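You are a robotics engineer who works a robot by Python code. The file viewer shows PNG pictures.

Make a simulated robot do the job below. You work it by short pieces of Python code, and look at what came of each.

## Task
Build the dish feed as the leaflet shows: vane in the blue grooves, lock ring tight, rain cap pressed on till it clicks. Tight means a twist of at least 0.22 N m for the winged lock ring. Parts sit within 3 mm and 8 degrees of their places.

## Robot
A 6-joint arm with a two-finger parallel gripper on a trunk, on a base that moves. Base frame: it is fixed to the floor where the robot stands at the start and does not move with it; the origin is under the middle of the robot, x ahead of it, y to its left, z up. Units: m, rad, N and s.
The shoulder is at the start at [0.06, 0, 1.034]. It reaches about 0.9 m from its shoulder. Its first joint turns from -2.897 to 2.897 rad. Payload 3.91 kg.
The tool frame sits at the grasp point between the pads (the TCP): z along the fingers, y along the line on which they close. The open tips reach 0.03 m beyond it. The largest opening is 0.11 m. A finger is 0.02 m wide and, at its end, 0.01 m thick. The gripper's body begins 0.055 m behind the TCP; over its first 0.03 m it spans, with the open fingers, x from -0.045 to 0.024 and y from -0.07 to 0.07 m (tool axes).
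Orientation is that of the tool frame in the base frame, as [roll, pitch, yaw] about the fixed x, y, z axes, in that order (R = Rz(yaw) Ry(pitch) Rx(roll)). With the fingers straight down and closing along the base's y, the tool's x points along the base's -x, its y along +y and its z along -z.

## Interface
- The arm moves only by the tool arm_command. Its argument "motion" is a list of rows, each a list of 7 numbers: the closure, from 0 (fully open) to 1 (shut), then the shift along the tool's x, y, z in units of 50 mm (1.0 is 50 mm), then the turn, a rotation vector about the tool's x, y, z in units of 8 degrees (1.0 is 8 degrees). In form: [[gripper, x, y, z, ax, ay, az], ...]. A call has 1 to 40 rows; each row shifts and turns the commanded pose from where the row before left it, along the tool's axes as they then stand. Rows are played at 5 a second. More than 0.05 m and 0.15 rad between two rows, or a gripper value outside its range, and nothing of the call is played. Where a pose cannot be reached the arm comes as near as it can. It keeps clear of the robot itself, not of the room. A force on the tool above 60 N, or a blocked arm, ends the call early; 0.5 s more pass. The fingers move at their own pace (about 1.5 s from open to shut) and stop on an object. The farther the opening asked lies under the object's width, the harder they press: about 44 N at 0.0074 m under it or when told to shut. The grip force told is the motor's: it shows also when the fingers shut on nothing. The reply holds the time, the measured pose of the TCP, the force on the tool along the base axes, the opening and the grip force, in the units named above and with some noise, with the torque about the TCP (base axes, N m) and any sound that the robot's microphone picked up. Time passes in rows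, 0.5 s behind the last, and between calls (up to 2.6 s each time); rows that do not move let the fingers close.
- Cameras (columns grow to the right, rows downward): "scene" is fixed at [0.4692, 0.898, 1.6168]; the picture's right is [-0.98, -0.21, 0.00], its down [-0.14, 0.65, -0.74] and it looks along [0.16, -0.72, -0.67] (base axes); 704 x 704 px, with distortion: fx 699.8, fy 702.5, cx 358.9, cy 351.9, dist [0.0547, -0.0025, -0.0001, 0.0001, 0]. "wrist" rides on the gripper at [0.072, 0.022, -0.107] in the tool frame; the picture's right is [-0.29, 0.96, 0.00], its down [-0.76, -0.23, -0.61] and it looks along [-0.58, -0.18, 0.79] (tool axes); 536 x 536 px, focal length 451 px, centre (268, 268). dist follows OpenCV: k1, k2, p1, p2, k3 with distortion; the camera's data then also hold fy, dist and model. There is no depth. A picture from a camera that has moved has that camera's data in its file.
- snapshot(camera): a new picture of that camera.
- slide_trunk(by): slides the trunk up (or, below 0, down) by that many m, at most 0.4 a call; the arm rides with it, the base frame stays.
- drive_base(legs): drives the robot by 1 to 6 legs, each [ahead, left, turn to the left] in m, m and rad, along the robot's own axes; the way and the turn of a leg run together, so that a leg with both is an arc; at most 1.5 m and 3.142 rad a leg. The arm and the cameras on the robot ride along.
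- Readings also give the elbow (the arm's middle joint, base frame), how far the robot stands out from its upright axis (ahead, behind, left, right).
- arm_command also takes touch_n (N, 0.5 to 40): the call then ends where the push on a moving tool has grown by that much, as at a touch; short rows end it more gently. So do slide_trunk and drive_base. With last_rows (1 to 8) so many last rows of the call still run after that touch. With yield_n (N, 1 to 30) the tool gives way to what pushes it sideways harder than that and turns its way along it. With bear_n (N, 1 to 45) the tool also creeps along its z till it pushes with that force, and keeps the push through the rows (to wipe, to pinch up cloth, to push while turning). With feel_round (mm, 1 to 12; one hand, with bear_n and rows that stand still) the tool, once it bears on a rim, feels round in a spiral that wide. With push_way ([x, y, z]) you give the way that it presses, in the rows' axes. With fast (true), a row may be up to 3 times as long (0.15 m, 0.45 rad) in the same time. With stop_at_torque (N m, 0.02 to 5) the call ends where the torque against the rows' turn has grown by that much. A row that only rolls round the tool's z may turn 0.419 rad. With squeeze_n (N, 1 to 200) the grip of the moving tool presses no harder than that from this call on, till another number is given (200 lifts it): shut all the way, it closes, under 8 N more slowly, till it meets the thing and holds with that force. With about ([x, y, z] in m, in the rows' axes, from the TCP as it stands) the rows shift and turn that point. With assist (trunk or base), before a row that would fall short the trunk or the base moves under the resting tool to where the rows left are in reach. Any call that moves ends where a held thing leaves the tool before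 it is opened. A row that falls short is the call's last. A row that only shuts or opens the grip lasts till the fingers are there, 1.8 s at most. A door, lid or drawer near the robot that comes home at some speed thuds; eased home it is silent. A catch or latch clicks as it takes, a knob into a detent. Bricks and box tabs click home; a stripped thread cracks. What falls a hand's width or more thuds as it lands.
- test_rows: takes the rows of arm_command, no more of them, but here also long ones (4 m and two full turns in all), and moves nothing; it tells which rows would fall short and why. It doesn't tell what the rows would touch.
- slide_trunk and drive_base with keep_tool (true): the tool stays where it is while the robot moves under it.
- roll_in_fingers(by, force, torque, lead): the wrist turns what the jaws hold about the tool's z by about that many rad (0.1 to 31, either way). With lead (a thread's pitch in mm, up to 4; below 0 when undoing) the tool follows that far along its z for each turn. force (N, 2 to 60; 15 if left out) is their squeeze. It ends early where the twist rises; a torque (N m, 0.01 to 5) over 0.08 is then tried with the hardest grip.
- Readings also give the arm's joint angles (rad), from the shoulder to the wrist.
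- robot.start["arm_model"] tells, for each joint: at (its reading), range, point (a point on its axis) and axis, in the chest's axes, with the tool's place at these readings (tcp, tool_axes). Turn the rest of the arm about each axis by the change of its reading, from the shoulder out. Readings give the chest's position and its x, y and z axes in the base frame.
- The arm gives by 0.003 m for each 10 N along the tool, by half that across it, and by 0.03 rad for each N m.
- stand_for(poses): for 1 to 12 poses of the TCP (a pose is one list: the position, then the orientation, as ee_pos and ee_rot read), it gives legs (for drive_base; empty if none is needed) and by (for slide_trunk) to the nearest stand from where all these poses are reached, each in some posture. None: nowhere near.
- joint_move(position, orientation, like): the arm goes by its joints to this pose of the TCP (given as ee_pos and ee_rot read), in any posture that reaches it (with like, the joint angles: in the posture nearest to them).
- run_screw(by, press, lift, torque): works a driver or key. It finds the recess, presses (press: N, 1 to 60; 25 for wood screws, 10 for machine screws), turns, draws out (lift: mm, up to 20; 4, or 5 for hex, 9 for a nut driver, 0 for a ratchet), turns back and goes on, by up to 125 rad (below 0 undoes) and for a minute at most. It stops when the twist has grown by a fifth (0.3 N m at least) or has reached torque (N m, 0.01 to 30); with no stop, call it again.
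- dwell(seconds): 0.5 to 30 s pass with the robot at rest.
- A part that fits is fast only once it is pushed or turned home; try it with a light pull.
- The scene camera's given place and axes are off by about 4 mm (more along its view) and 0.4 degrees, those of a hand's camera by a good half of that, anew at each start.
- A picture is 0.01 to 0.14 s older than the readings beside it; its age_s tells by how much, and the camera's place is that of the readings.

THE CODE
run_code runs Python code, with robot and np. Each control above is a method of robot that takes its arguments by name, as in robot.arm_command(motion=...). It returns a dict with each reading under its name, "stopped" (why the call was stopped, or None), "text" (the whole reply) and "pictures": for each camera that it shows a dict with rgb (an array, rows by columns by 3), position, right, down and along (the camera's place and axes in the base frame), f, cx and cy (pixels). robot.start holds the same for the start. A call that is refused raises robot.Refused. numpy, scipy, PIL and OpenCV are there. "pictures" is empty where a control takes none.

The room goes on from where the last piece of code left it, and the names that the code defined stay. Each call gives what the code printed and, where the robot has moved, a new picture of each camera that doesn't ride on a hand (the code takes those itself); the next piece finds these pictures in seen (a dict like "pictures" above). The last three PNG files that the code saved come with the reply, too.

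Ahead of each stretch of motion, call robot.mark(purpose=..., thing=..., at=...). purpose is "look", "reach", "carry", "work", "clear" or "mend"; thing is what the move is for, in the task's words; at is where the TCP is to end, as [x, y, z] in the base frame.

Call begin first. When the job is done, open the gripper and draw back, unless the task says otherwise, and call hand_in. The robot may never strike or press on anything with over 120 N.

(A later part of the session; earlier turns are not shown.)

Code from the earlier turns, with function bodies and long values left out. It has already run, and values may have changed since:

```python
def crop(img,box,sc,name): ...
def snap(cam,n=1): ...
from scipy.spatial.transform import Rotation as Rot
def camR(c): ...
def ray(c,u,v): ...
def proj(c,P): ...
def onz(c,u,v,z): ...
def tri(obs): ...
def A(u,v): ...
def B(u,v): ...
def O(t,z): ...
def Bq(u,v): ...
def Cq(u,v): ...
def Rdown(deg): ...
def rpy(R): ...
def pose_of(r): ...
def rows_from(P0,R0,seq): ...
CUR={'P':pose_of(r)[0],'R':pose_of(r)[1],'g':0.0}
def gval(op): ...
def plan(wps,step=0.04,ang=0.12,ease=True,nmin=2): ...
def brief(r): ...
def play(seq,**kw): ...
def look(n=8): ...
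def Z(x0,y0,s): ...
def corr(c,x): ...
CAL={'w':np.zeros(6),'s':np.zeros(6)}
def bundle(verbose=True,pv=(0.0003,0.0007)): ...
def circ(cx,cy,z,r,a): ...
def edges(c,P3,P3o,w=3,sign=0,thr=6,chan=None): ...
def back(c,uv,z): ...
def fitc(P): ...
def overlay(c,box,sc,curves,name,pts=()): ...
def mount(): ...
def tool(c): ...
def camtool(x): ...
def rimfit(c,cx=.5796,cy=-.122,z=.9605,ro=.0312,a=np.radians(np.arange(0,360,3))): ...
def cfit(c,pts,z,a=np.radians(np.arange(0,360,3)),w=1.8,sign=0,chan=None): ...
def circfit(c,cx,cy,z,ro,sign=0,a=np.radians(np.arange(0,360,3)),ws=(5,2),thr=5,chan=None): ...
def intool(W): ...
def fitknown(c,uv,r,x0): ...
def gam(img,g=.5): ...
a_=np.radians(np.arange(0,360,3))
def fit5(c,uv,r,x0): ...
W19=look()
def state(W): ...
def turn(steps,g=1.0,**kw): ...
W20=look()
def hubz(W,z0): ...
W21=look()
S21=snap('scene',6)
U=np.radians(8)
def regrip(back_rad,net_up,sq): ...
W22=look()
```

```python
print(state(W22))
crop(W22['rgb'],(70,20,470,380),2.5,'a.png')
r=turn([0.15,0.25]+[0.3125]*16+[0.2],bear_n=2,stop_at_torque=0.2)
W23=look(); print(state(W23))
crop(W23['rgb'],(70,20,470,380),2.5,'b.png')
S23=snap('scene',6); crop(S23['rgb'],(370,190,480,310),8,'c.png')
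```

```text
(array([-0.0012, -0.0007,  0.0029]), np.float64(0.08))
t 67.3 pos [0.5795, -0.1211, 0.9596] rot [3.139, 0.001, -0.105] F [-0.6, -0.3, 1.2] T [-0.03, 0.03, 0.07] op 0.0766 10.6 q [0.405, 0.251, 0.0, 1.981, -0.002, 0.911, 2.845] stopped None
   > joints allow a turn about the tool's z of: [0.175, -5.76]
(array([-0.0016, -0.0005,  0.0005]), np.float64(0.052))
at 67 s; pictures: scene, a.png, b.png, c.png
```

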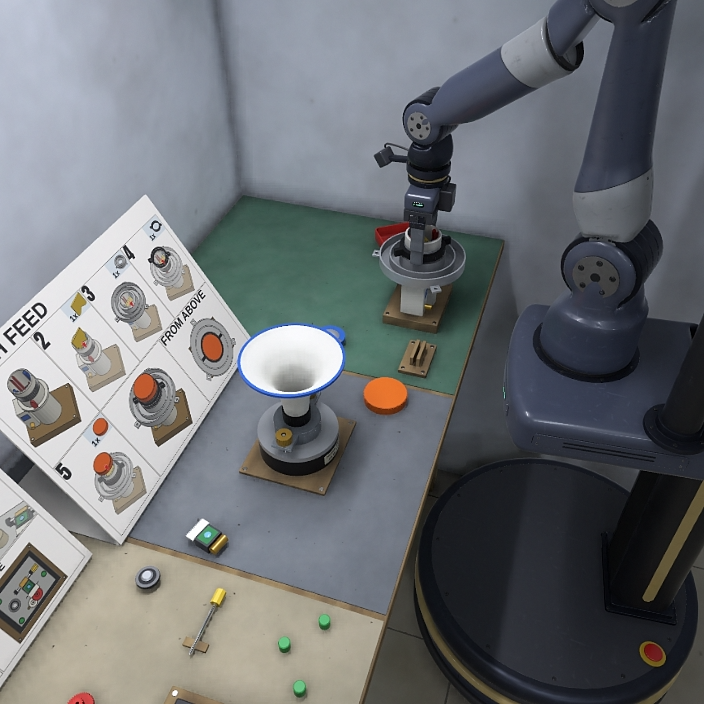

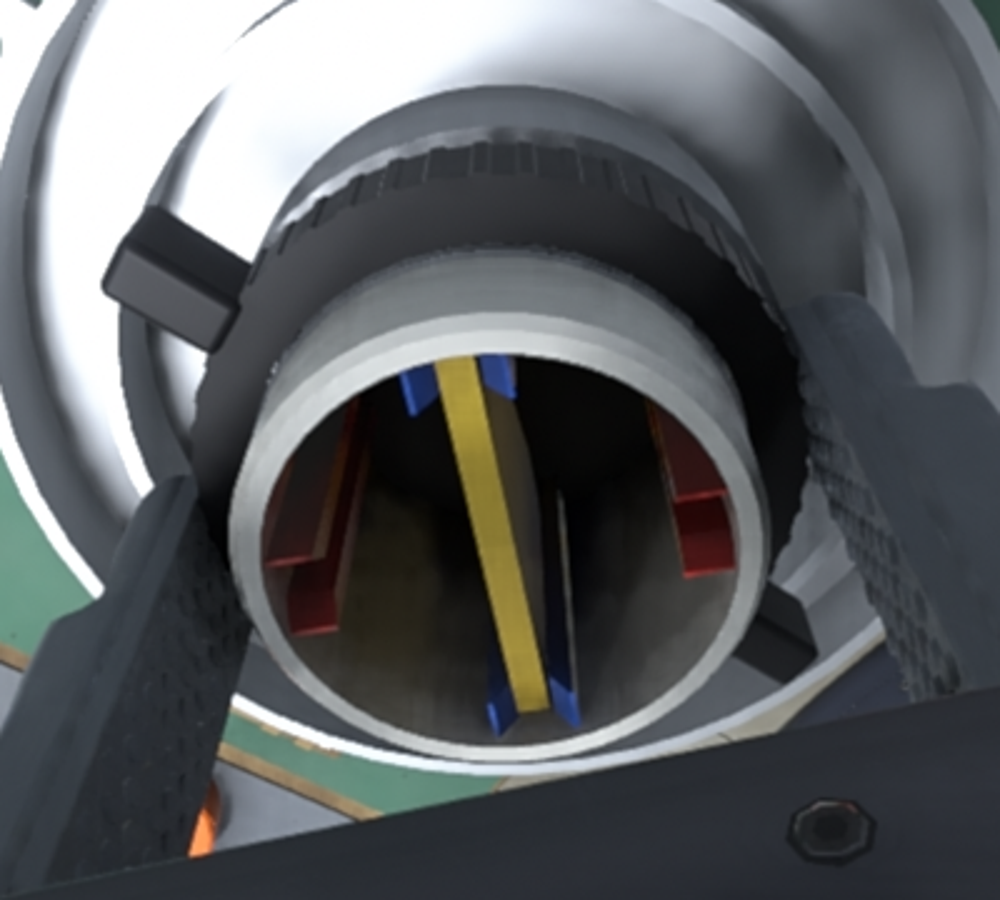

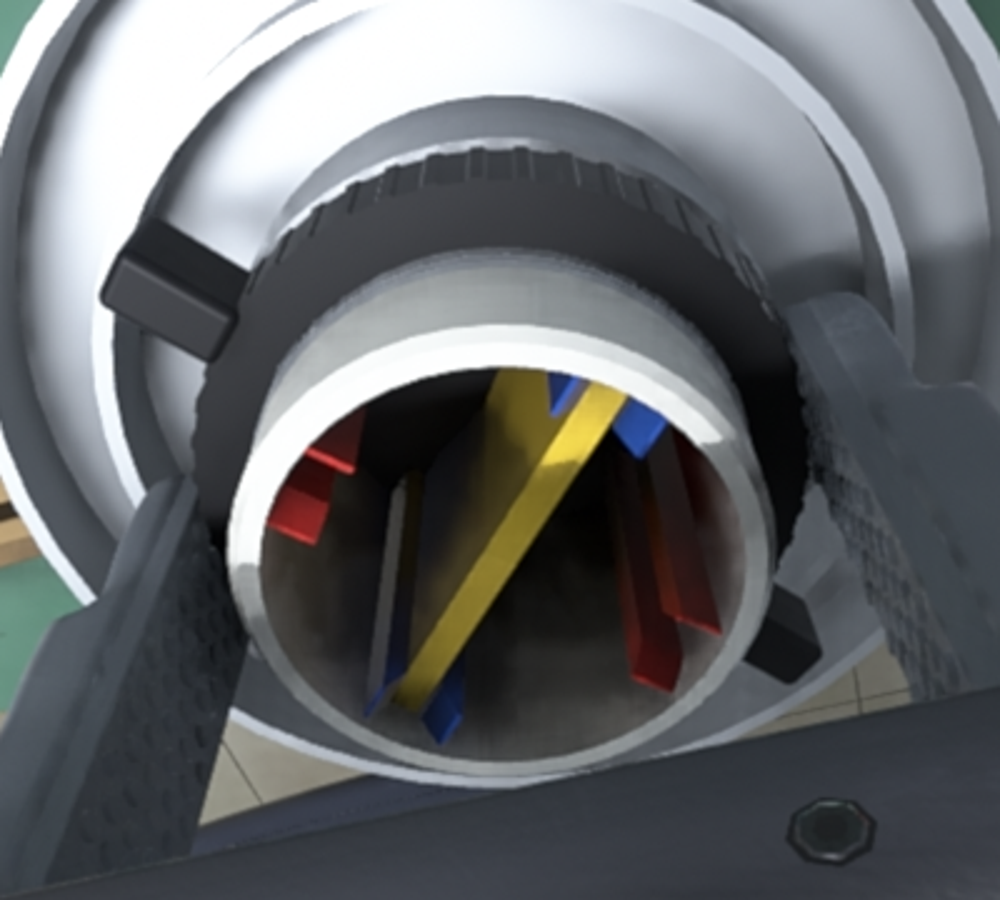

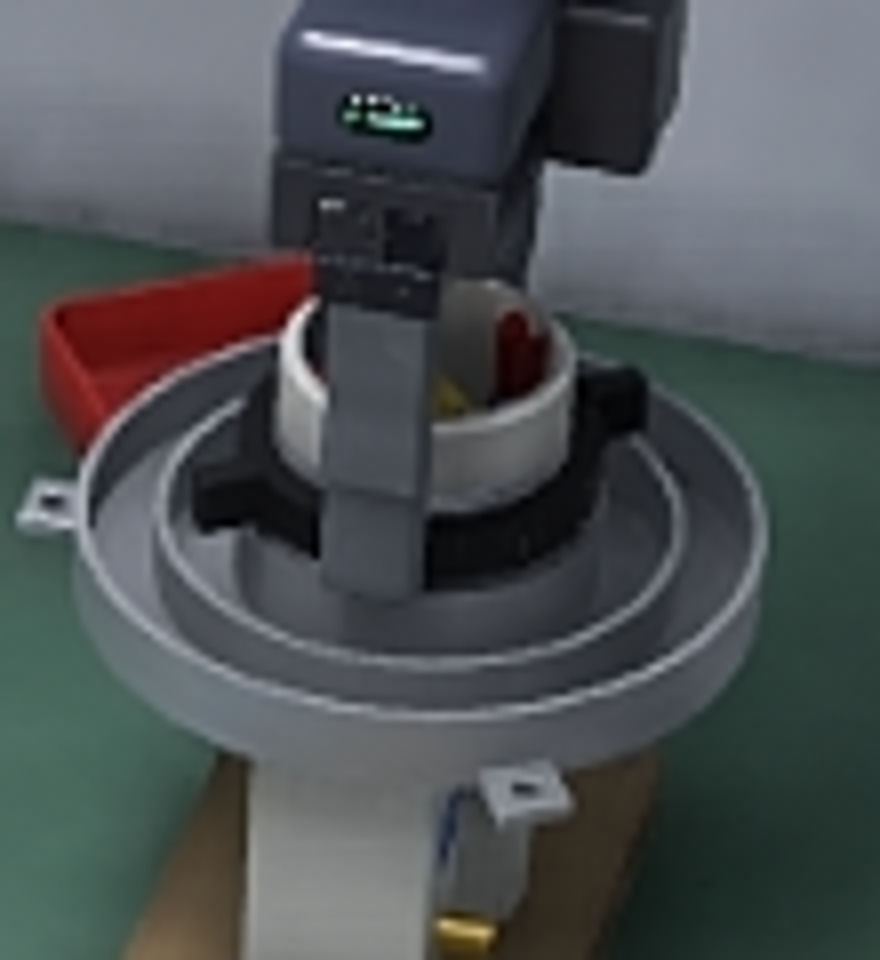

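```python
robot.mark(purpose="work",thing="lock ring",at=[0.580,-0.121,0.959])
r=regrip(4.8,0.0025,9)
W24=look(); print(state(W24))
crop(W24['rgb'],(70,20,470,380),2.5,'a.png')
if 0.074<r['opening']<0.080:
    r=turn([0.15]+[0.25]*18+[0.15],bear_n=2,stop_at_torque=0.2)
W25=look(); print(state(W25))
crop(W25['rgb'],(70,20,470,380),2.5,'b.png')
S25=snap('scene',6); crop(S25['rgb'],(370,190,480,310),8,'c.png')
```

```text
t 72.0 pos [0.5796, -0.1197, 0.9624] rot [-3.139, 0.003, -1.583] F [2.4, 0.3, 0.0] T [0.0, 0.02, 0.03] op 0.0775 7.0 q [0.407, 0.246, 0.0, 1.979, 0.002, 0.915, -1.965] stopped None
   > mean force: [0.79, 0.17, 0.28]
   > joints allow a turn about the tool's z of: [4.887, -1.047]
(array([-0.0021, -0.0006,  0.0023]), np.float64(0.061))
t 76.4 pos [0.5801, -0.1212, 0.9598] rot [3.138, -0.003, -0.103] F [2.2, 0.3, 1.6] T [-0.01, -0.01, 0.04] op 0.0774 6.3 q [0.405, 0.25, 0.0, 1.983, 0.0, 0.908, 2.84] stopped None
   > joints allow a turn about the tool's z of: [0.175, -5.76]
(array([-0.002 , -0.0005,  0.0004]), np.float64(0.041))
at 76 s; pictures: scene, a.png, b.png, c.png
```

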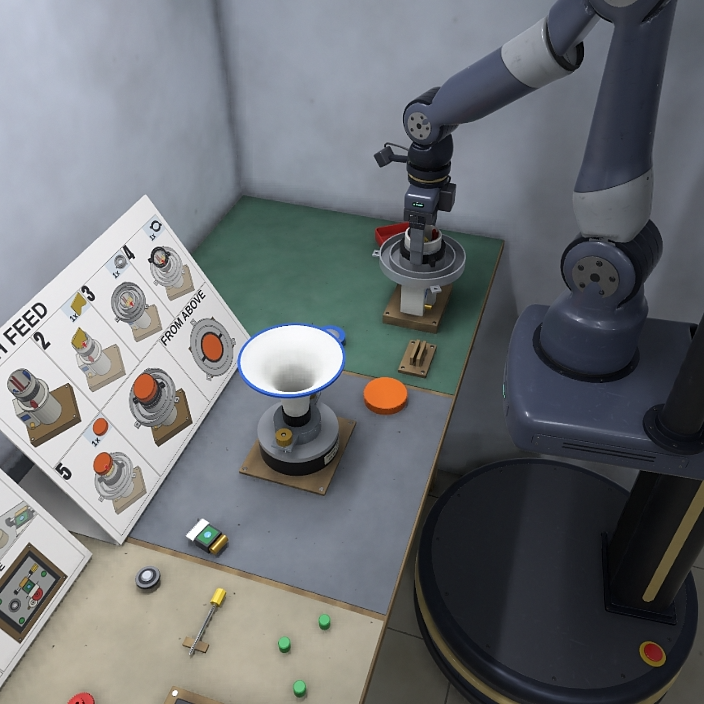

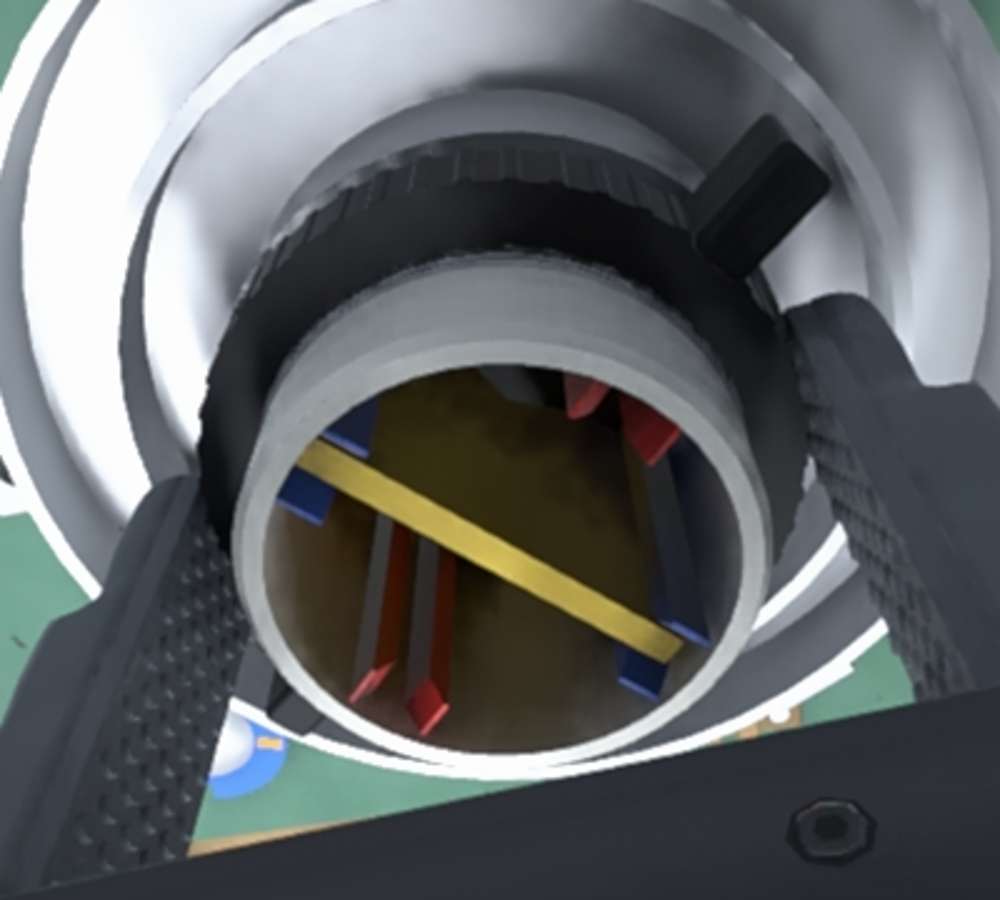

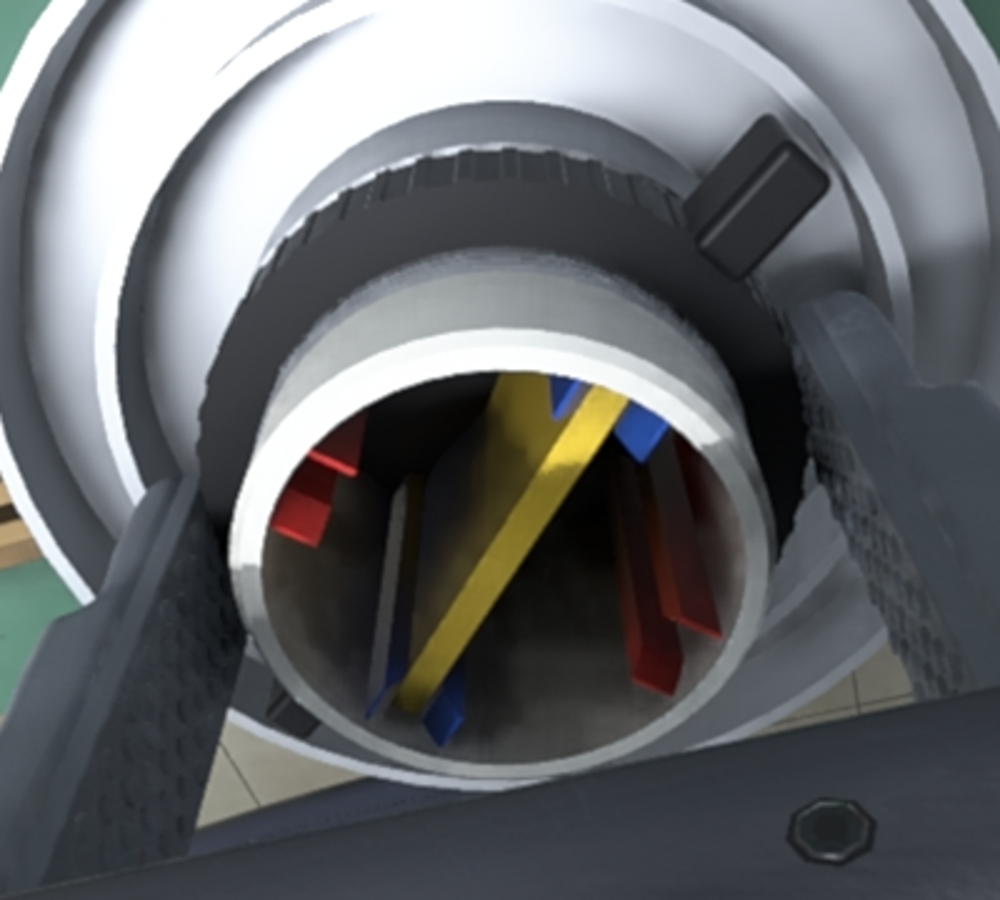

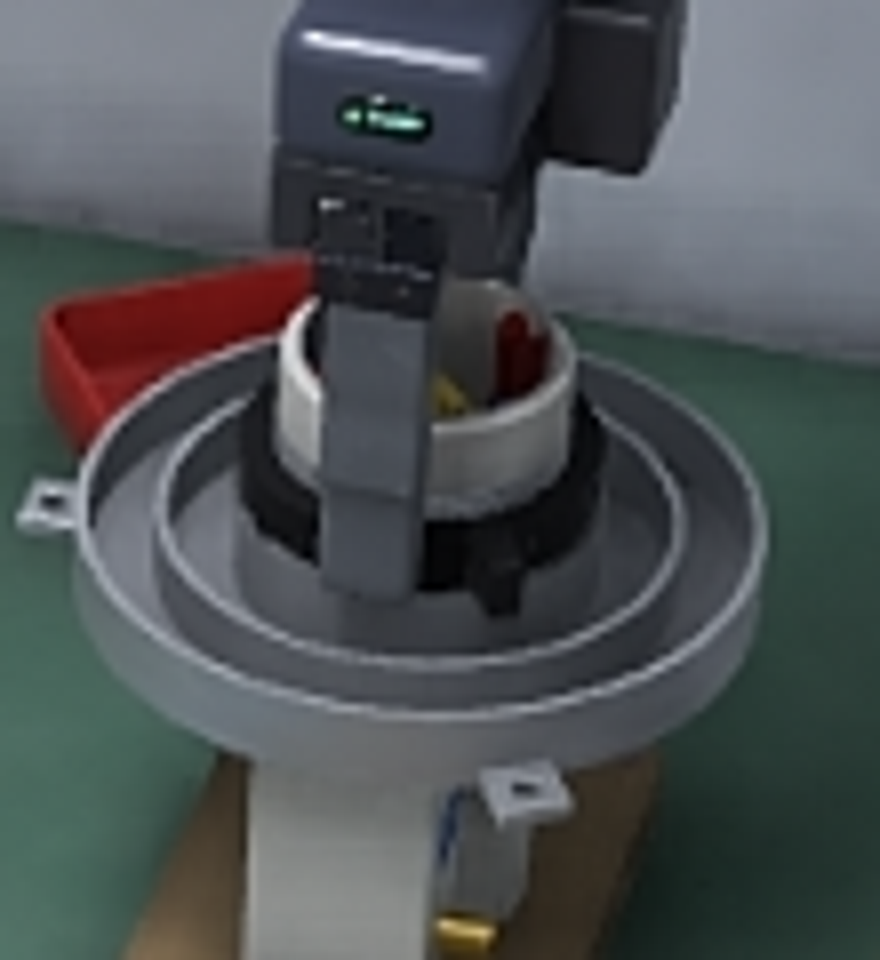

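```python
robot.mark(purpose="work",thing="lock ring",at=[0.580,-0.121,0.958])
r=regrip(5.34,0.0008,12)
W26=look(); print(state(W26))
crop(W26['rgb'],(70,20,470,380),2.5,'a.png')
if 0.074<r['opening']<0.080:
    r=turn([0.15]+[0.2]*25+[0.15],bear_n=2,stop_at_torque=0.2)
W27=look(); print(state(W27))
crop(W27['rgb'],(70,20,470,380),2.5,'b.png')
S27=snap('scene',6); crop(S27['rgb'],(370,190,480,310),8,'c.png')
```

```text
t 81.7 pos [0.5803, -0.1211, 0.9598] rot [3.141, 0.004, -1.045] F [2.9, 0.0, 1.0] T [0.02, -0.04, -0.03] op 0.0761 11.3 q [0.407, 0.251, 0.0, 1.979, 0.002, 0.913, -2.503] stopped None
   > mean force: [0.98, 0.45, 0.2]
   > joints allow a turn about the tool's z of: [5.411, -0.524]
(array([-0.0022, -0.0006,  0.0007]), np.float64(0.053))
t 85.2 pos [0.5798, -0.1202, 0.9577] rot [3.137, 0.004, 2.596] F [-1.1, 0.2, 0.9] T [0.05, -0.06, -0.15] op 0.0759 11.3 q [0.407, 0.251, 0.0, 1.984, 0.003, 0.902, 0.14] stopped stopped in row 15: the torque grew by the amount asked; the commanded pose is now the measured one
   > joints allow a turn about the tool's z of: [2.793, -3.142]
   > stopped in row 15: the torque grew by the amount asked; the commanded pose is now the measured one
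(array([-0.0029, -0.0005, -0.0002]), np.float64(0.089))
at 85 s; pictures: scene, a.png, b.png, c.png
```

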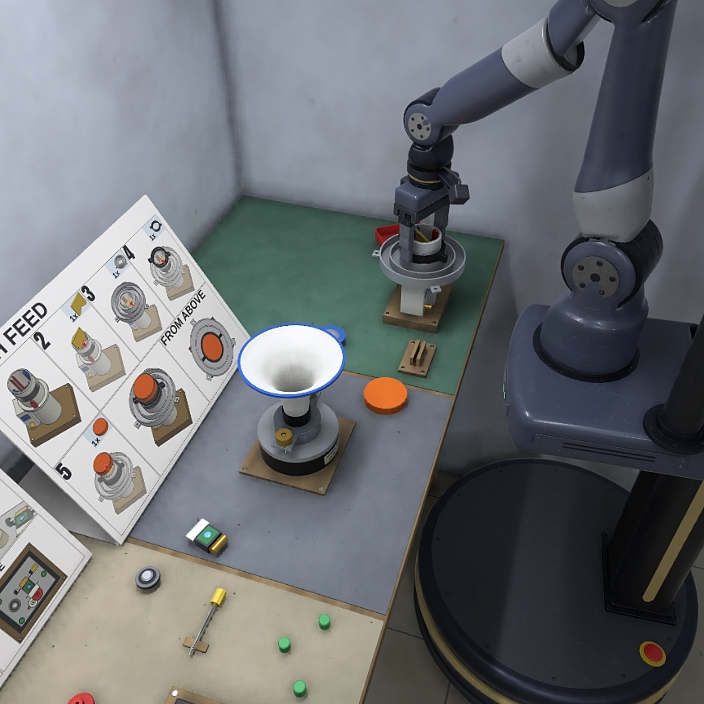

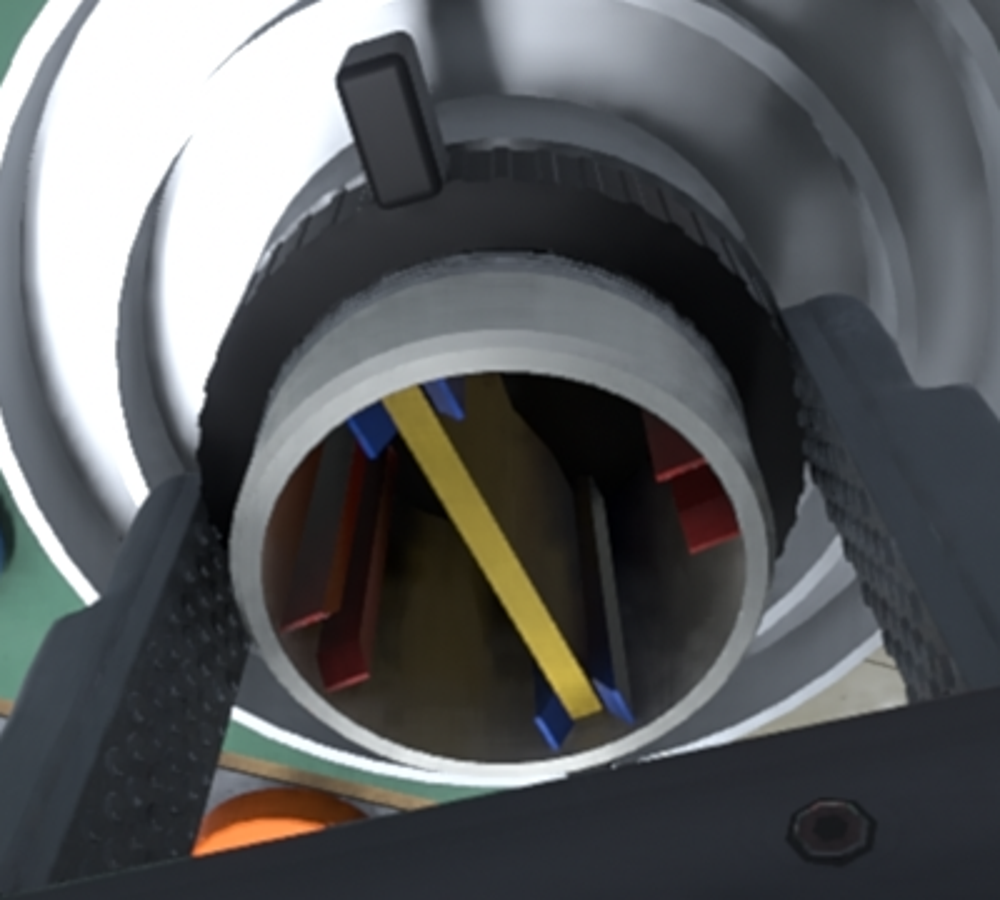

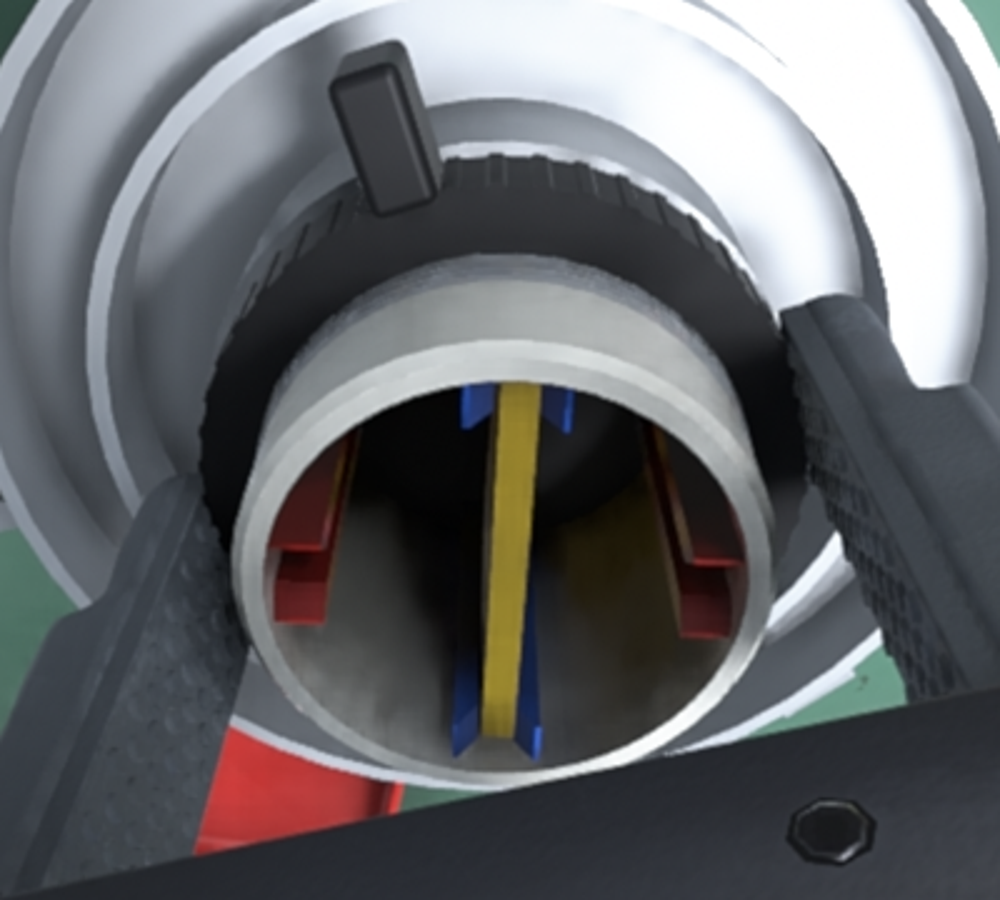

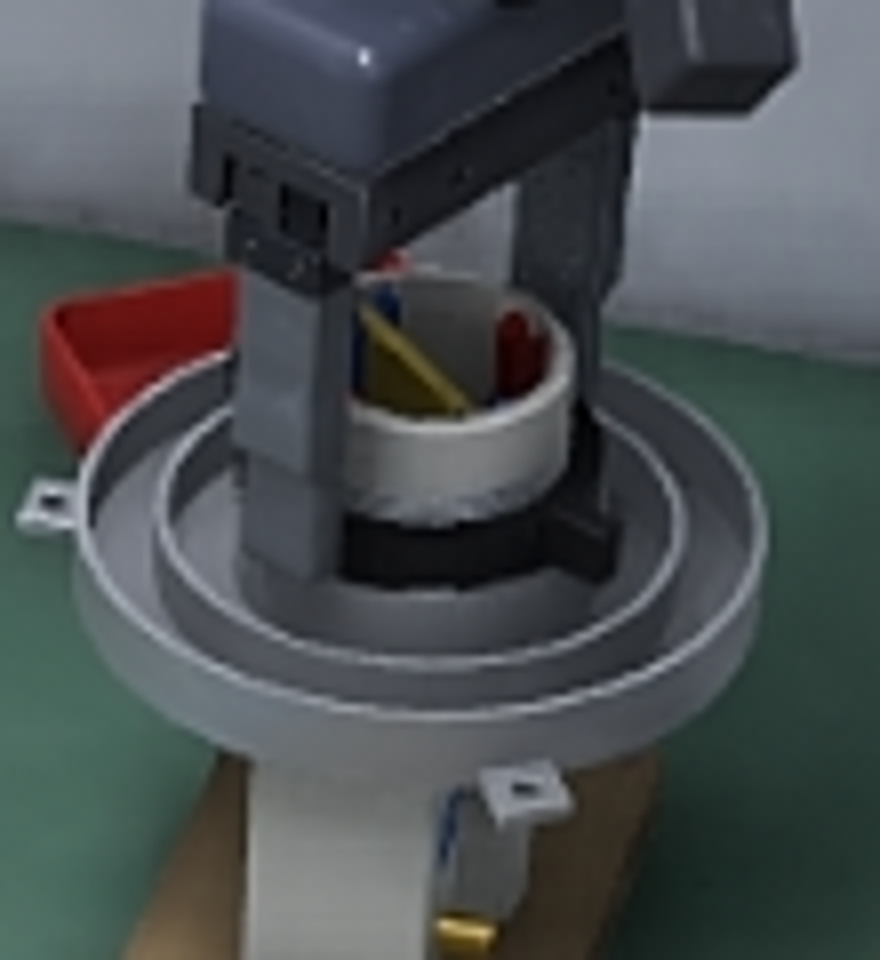

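```python
CUR['P'],CUR['R']=pose_of(r)
r=turn([0.015]*30,stop_at_torque=0.5)
W28=look(); print(state(W28))
crop(W28['rgb'],(70,20,470,380),2.5,'b.png')
```

```text
t 90.3 pos [0.5803, -0.1205, 0.9576] rot [3.141, 0.003, 2.349] F [-1.1, -0.5, 1.1] T [0.01, 0.0, 0.07] op 0.0759 11.1 q [0.403, 0.253, 0.0, 1.983, -0.002, 0.902, 0.387] stopped stopped in row 20: the torque grew by the amount asked; the commanded pose is now the measured one
   > joints allow a turn about the tool's z of: [2.618, -3.316]
   > stopped in row 20: the torque grew by the amount asked; the commanded pose is now the measured one
(array([-0.0023, -0.0006, -0.0004]), np.float64(0.067))
at 90 s; pictures: scene, b.png
```

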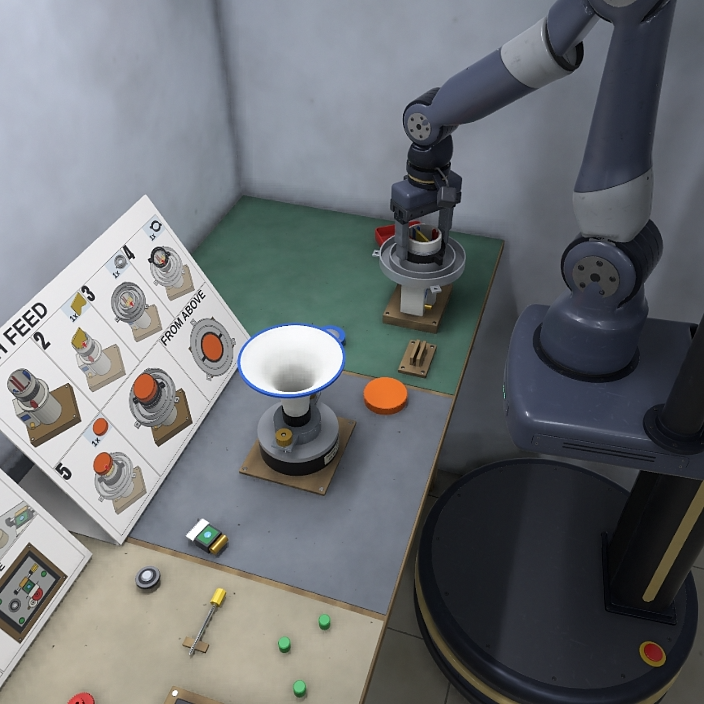

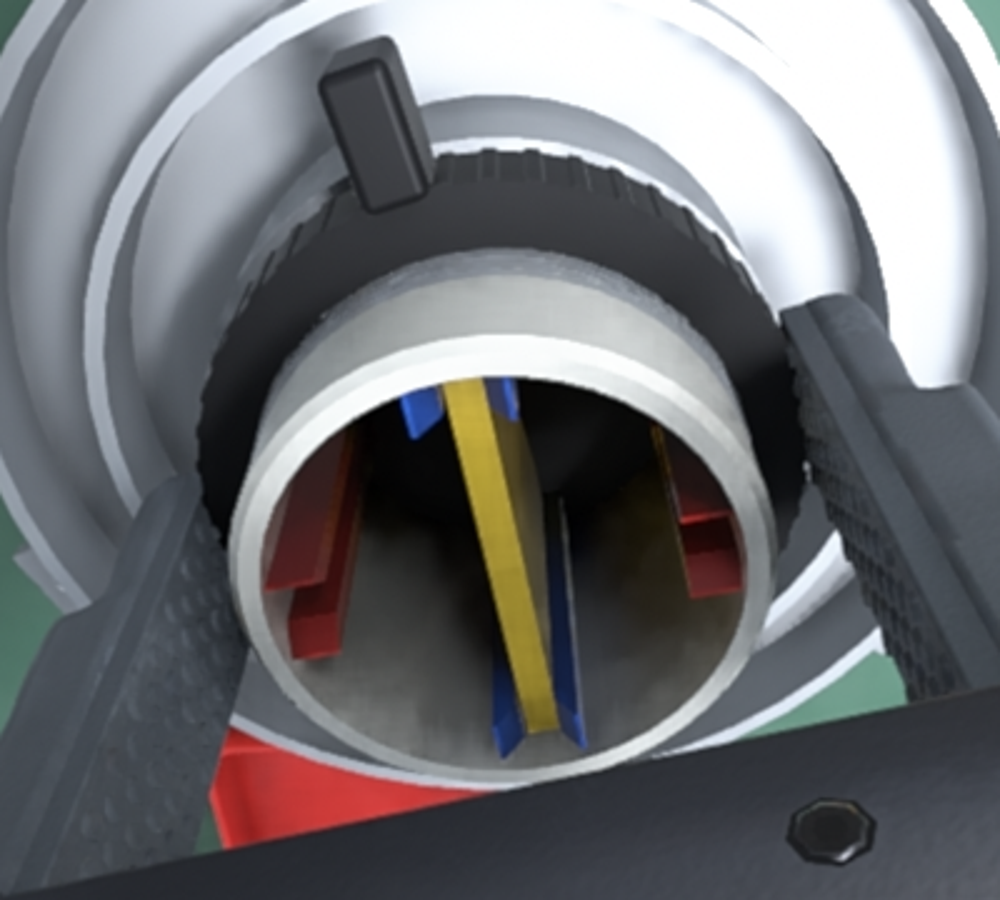

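```python
CUR['P'],CUR['R']=pose_of(r)
r=turn([0.012,0.012,0.0,0.0],stop_at_torque=0.5)
print(r['text'])
W29=look()
def wingang(W):
    c=corr(W,CAL['w']); return c
crop(W29['rgb'],(70,20,470,380),2.5,'b.png')
```

```text
t 91.5 pos [0.5802, -0.1209, 0.9585] rot [3.141, 0.005, 2.344] F [-1.0, -0.6, 1.0] T [0.0, 0.03, 0.12] op 0.0759 11.1 q [0.403, 0.253, 0.0, 1.983, -0.002, 0.902, 0.394] stopped stopped in row 4: the torque grew by the amount asked; the commanded pose is now the measured one
   > mean force: [-0.44, -1.92, 0.17]
   > joints allow a turn about the tool's z of: [2.618, -3.316]
   > stopped in row 4: the torque grew by the amount asked; the commanded pose is now the measured one
clock: 91.5
ee_pos: [0.5802, -0.1209, 0.9585]
ee_rot: [3.141, 0.005, 2.344]
force: [-1.0, -0.6, 1.0]
mean force: [-0.44, -1.92, 0.17]
ft_torque: [0.0, 0.03, 0.12]
opening: 0.0759
grasp_force: 11.1
joint angles: [0.403, 0.253, 0.0, 1.983, -0.002, 0.902, 0.394]
elbow: [0.3546, -0.0227, 1.3919]
joints allow a turn about the tool's z of: [2.618, -3.316]
trunk travel left (down, up): [-0.474, 0.116]
robot x, y, heading: [0.236, -0.0001, 0.003]
stands out: [0.401, 0.296, 0.296, 0.296]
chest position: [0.2373, -0.0003, 1.0338]
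chest axes: [[1.0, 0.0016, -0.0001], [-0.0016, 1.0, -0.0001], [0.0001, 0.0001, 1.0]]
stopped in row 4: the torque grew by the amount asked; the commanded pose is now the measured one
at 91 s; pictures: scene, b.png
```

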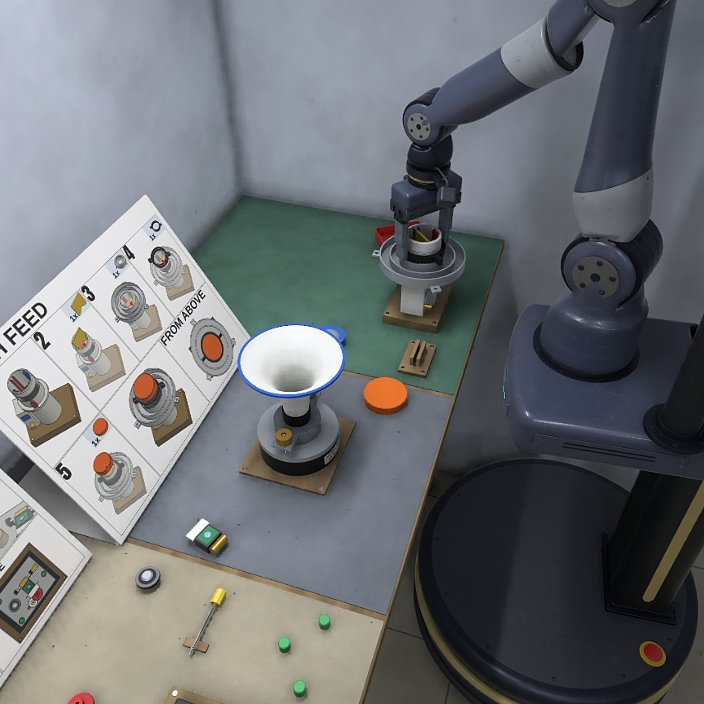

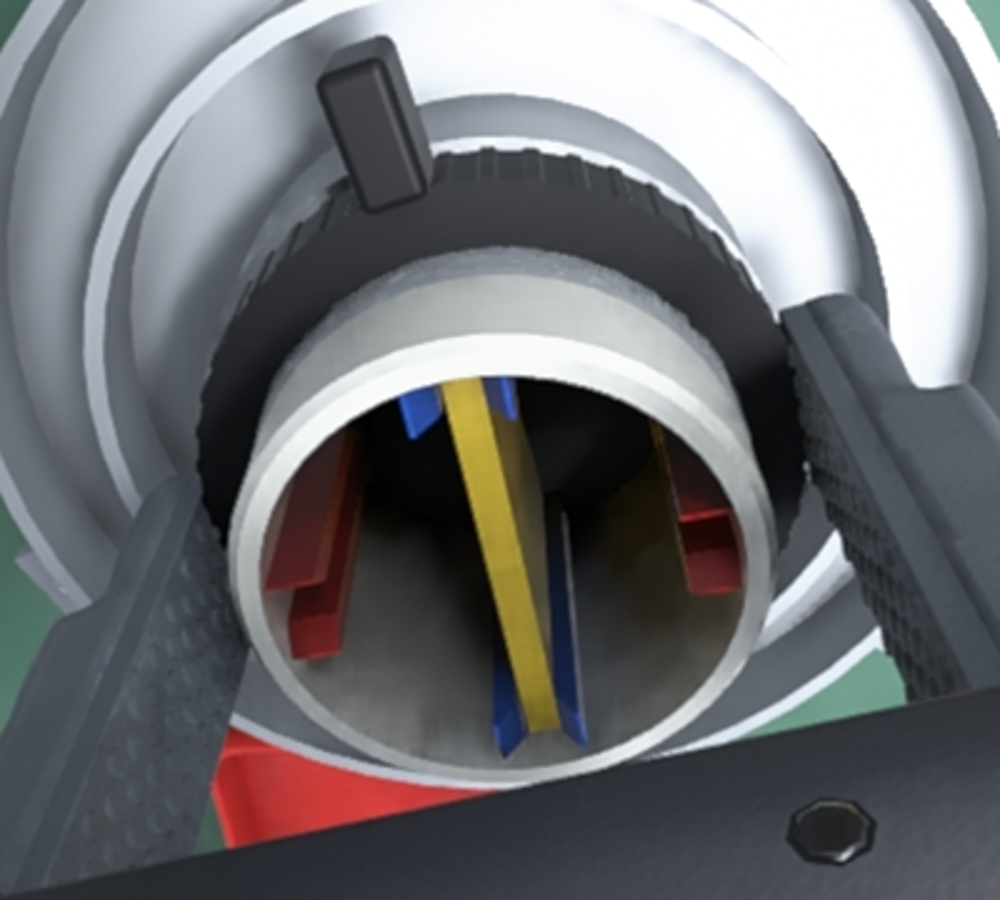

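```python
CUR['P']=np.array([0.5801,-0.1208,0.9580]); CUR['R']=Rot.from_euler('xyz',[3.141,0.004,2.344]).as_matrix()
robot.mark(purpose="clear",thing="lock ring",at=[0.580,-0.121,1.005])
p=CUR['P'];R=CUR['R'];g=gval(0.087)
r=play([(p,R,g),(p+[0,0,.008],R,g),(p+[0,0,.026],Rdown(135),g),(p+[0,0,.05],Rdown(135),g)])
W30=look()
robot.mark(purpose="reach",thing="rain cap",at=[0.596,0.123,0.835])
r=play(plan([([0.583,-0.05,1.018],Rdown(138),g),([0.589,0.07,0.985],Rdown(145),gval(.085)),([0.596,0.123,0.872],Rdown(150),gval(.084))],step=0.036))
W31=look()
crop(W30['rgb'],(0,0,536,380),2,'a.png')
crop(W31['rgb'],(0,0,536,380),2.5,'b.png')
ct=intool(W31); P31,_=tool(W31); OR=[1,0,-1]
print(P31,circfit(ct,0,0,P31[2]-.816,.0352,-1,a=np.radians(np.arange(110,290,3)),ws=(10,3),chan=OR))
```

```text
t 93.0 pos [0.5809, -0.1199, 1.0098] rot [-3.14, 0.003, 2.354] F [0.1, 0.8, 0.1] T [0.03, -0.01, -0.02] op 0.087 0.1 q [0.403, 0.154, 0.0, 1.908, -0.002, 1.077, 0.386] stopped None
   > joints allow a turn about the tool's z of: [2.618, -3.316]
   miss mm [0.8 0.9 1.8] deg [-0.19 -0.06 -0.13]
t 96.2 pos [0.5965, 0.121, 0.8715] rot [-3.14, -0.007, 2.62] F [-1.0, 0.2, -0.5] T [0.0, 0.0, -0.01] op 0.0843 0.0 q [-0.379, 0.506, 0.0, 2.005, 0.003, 0.634, 0.901] stopped None
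   > joints allow a turn about the tool's z of: [2.094, -3.84]
   miss mm [ 0.5 -2.  -0.5] deg [0.12 0.39 0.12]
[0.5961 0.1216 0.8742] (array([-0.0008,  0.0014,  0.0582]), np.float64(0.03509), np.float64(0.097), 60)
at 96 s; pictures: scene, a.png, b.png
```

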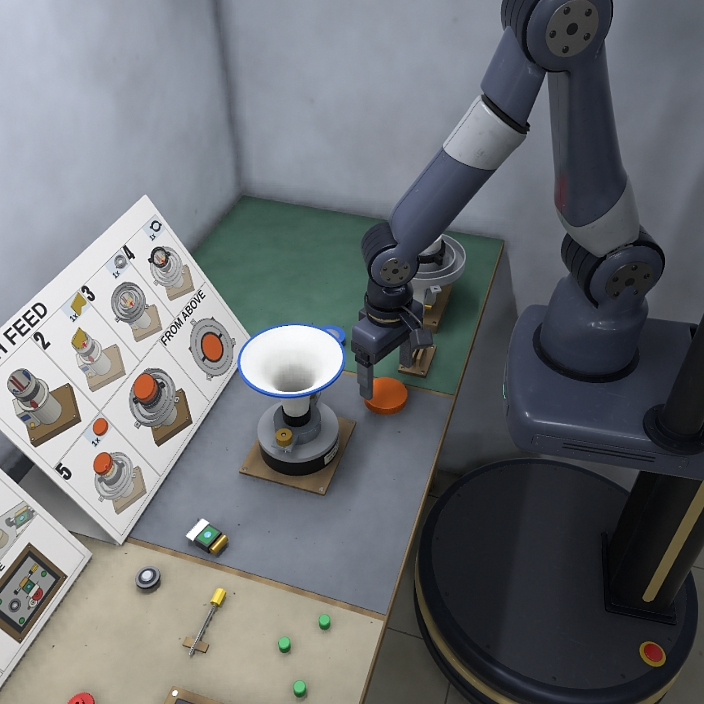

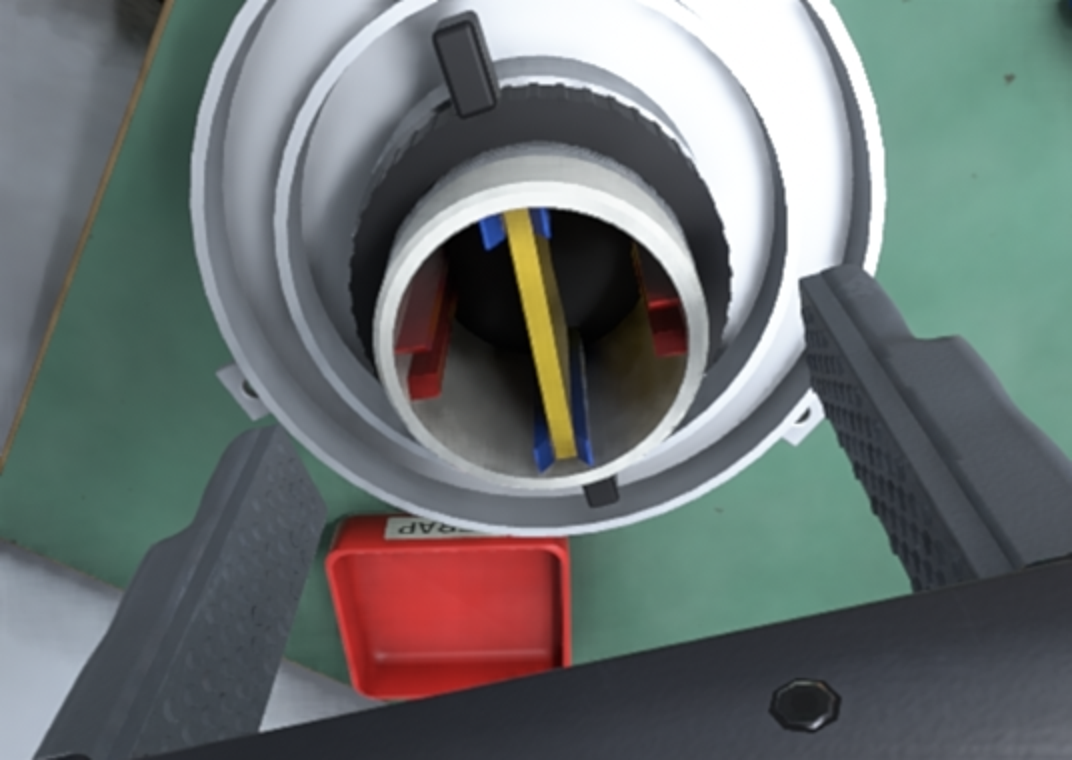

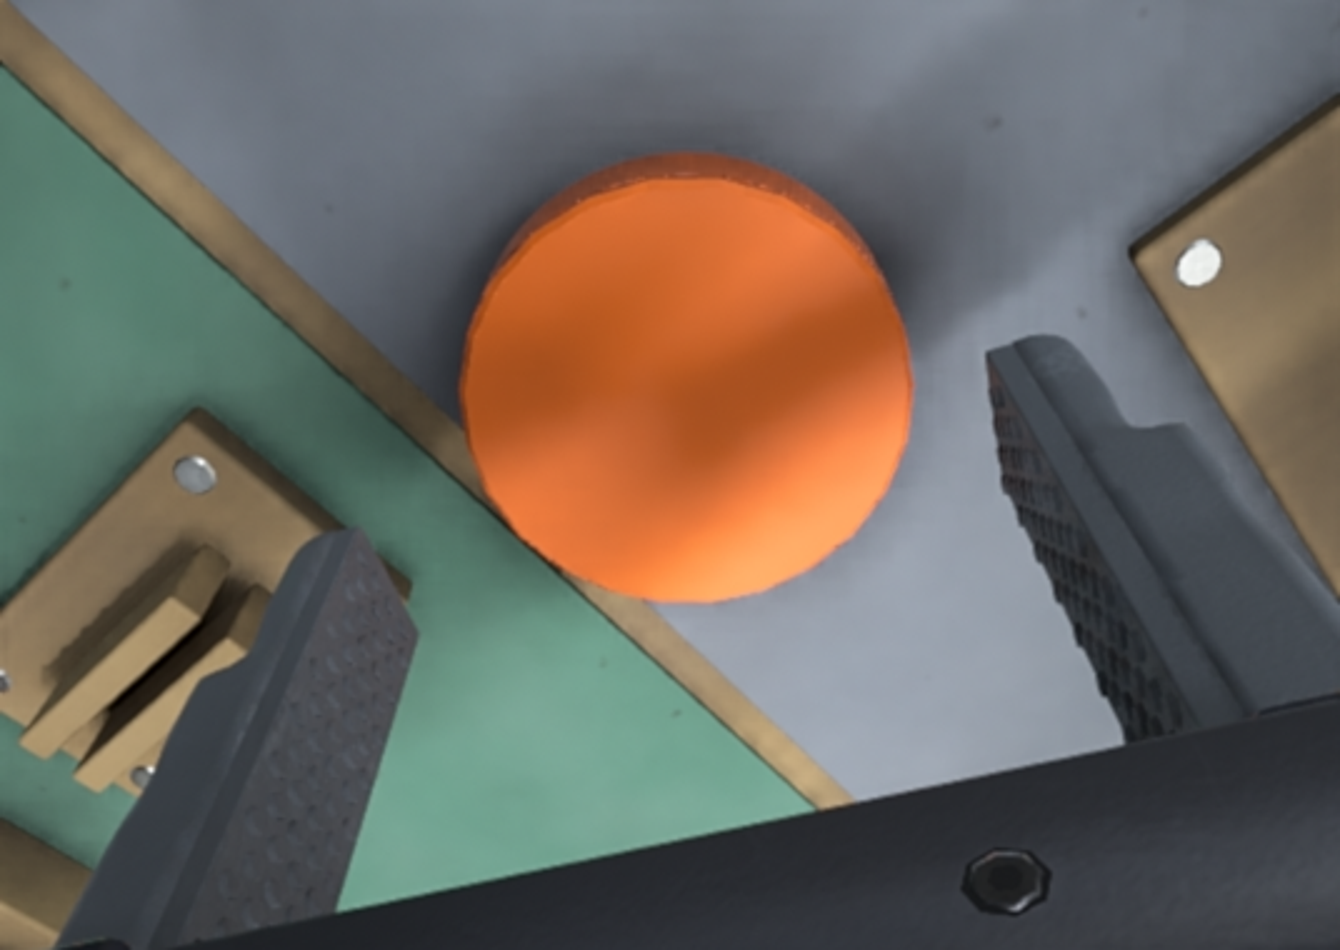

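```python
R=CUR['R']; p2=CUR['P']+R@np.array([-0.0003,0.0016,0.0385]); g=gval(.080)
seq=plan([(p2,R,g)],step=0.012)+[(p2,R,g),(p2,R,1.0)]
r=play(seq,squeeze_n=200)
W32=look(); ct=intool(W32); P32,_=tool(W32); print(P32)
ac=np.radians(np.r_[np.arange(112,255,2)])
def capfit(W,z0=.0185):
    ct=intool(W); e=edges(ct,circ(0,0,z0,.0351,ac),circ(0,0,z0,.04,ac),8,-1,5,OR)
    an=np.radians(np.arange(-35,65,2)); e2=edges(ct,circ(0,0,z0+.015,.0351,an),circ(0,0,z0+.015,.04,an),6,-1,3,OR)
    return ct,e,e2
ct,e,e2=capfit(W32); print(fitknown(ct,e,.0351,[0,0,.018]),fitknown(ct,e2,.0351,[0,0,.033]))
ct,e,e2=capfit(W31,.058); print(fitknown(ct,e,.0351,[0,0,.058]),fitknown(ct,e2,.0351,[0,0,.073]))
crop(W32['rgb'],(0,0,536,380),2.5,'b.png')
```

```text
t 98.5 pos [0.5975, 0.1254, 0.8347] rot [3.142, 0.003, 2.618] F [0.6, 0.2, 1.1] T [0.0, -0.07, 0.03] op 0.0689 44.4 q [-0.387, 0.62, 0.0, 2.012, -0.002, 0.504, 0.915] stopped None
   > mean force: [0.49, 0.11, 0.62]
   > joints allow a turn about the tool's z of: [2.094, -3.84]
   miss mm [0.4 1.2 1.2] deg [-0.11 -0.14  0.  ]
[0.5977 0.1241 0.8355]
(array([ 0.0006, -0.    ,  0.019 ]), np.float64(0.073)) (array([0.0002, 0.0001, 0.0325]), np.float64(0.025))
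(array([-0.0001,  0.0015,  0.0573]), np.float64(0.08)) (array([-0.    ,  0.0016,  0.0703]), np.float64(0.023))
at 99 s; pictures: scene, b.png
```

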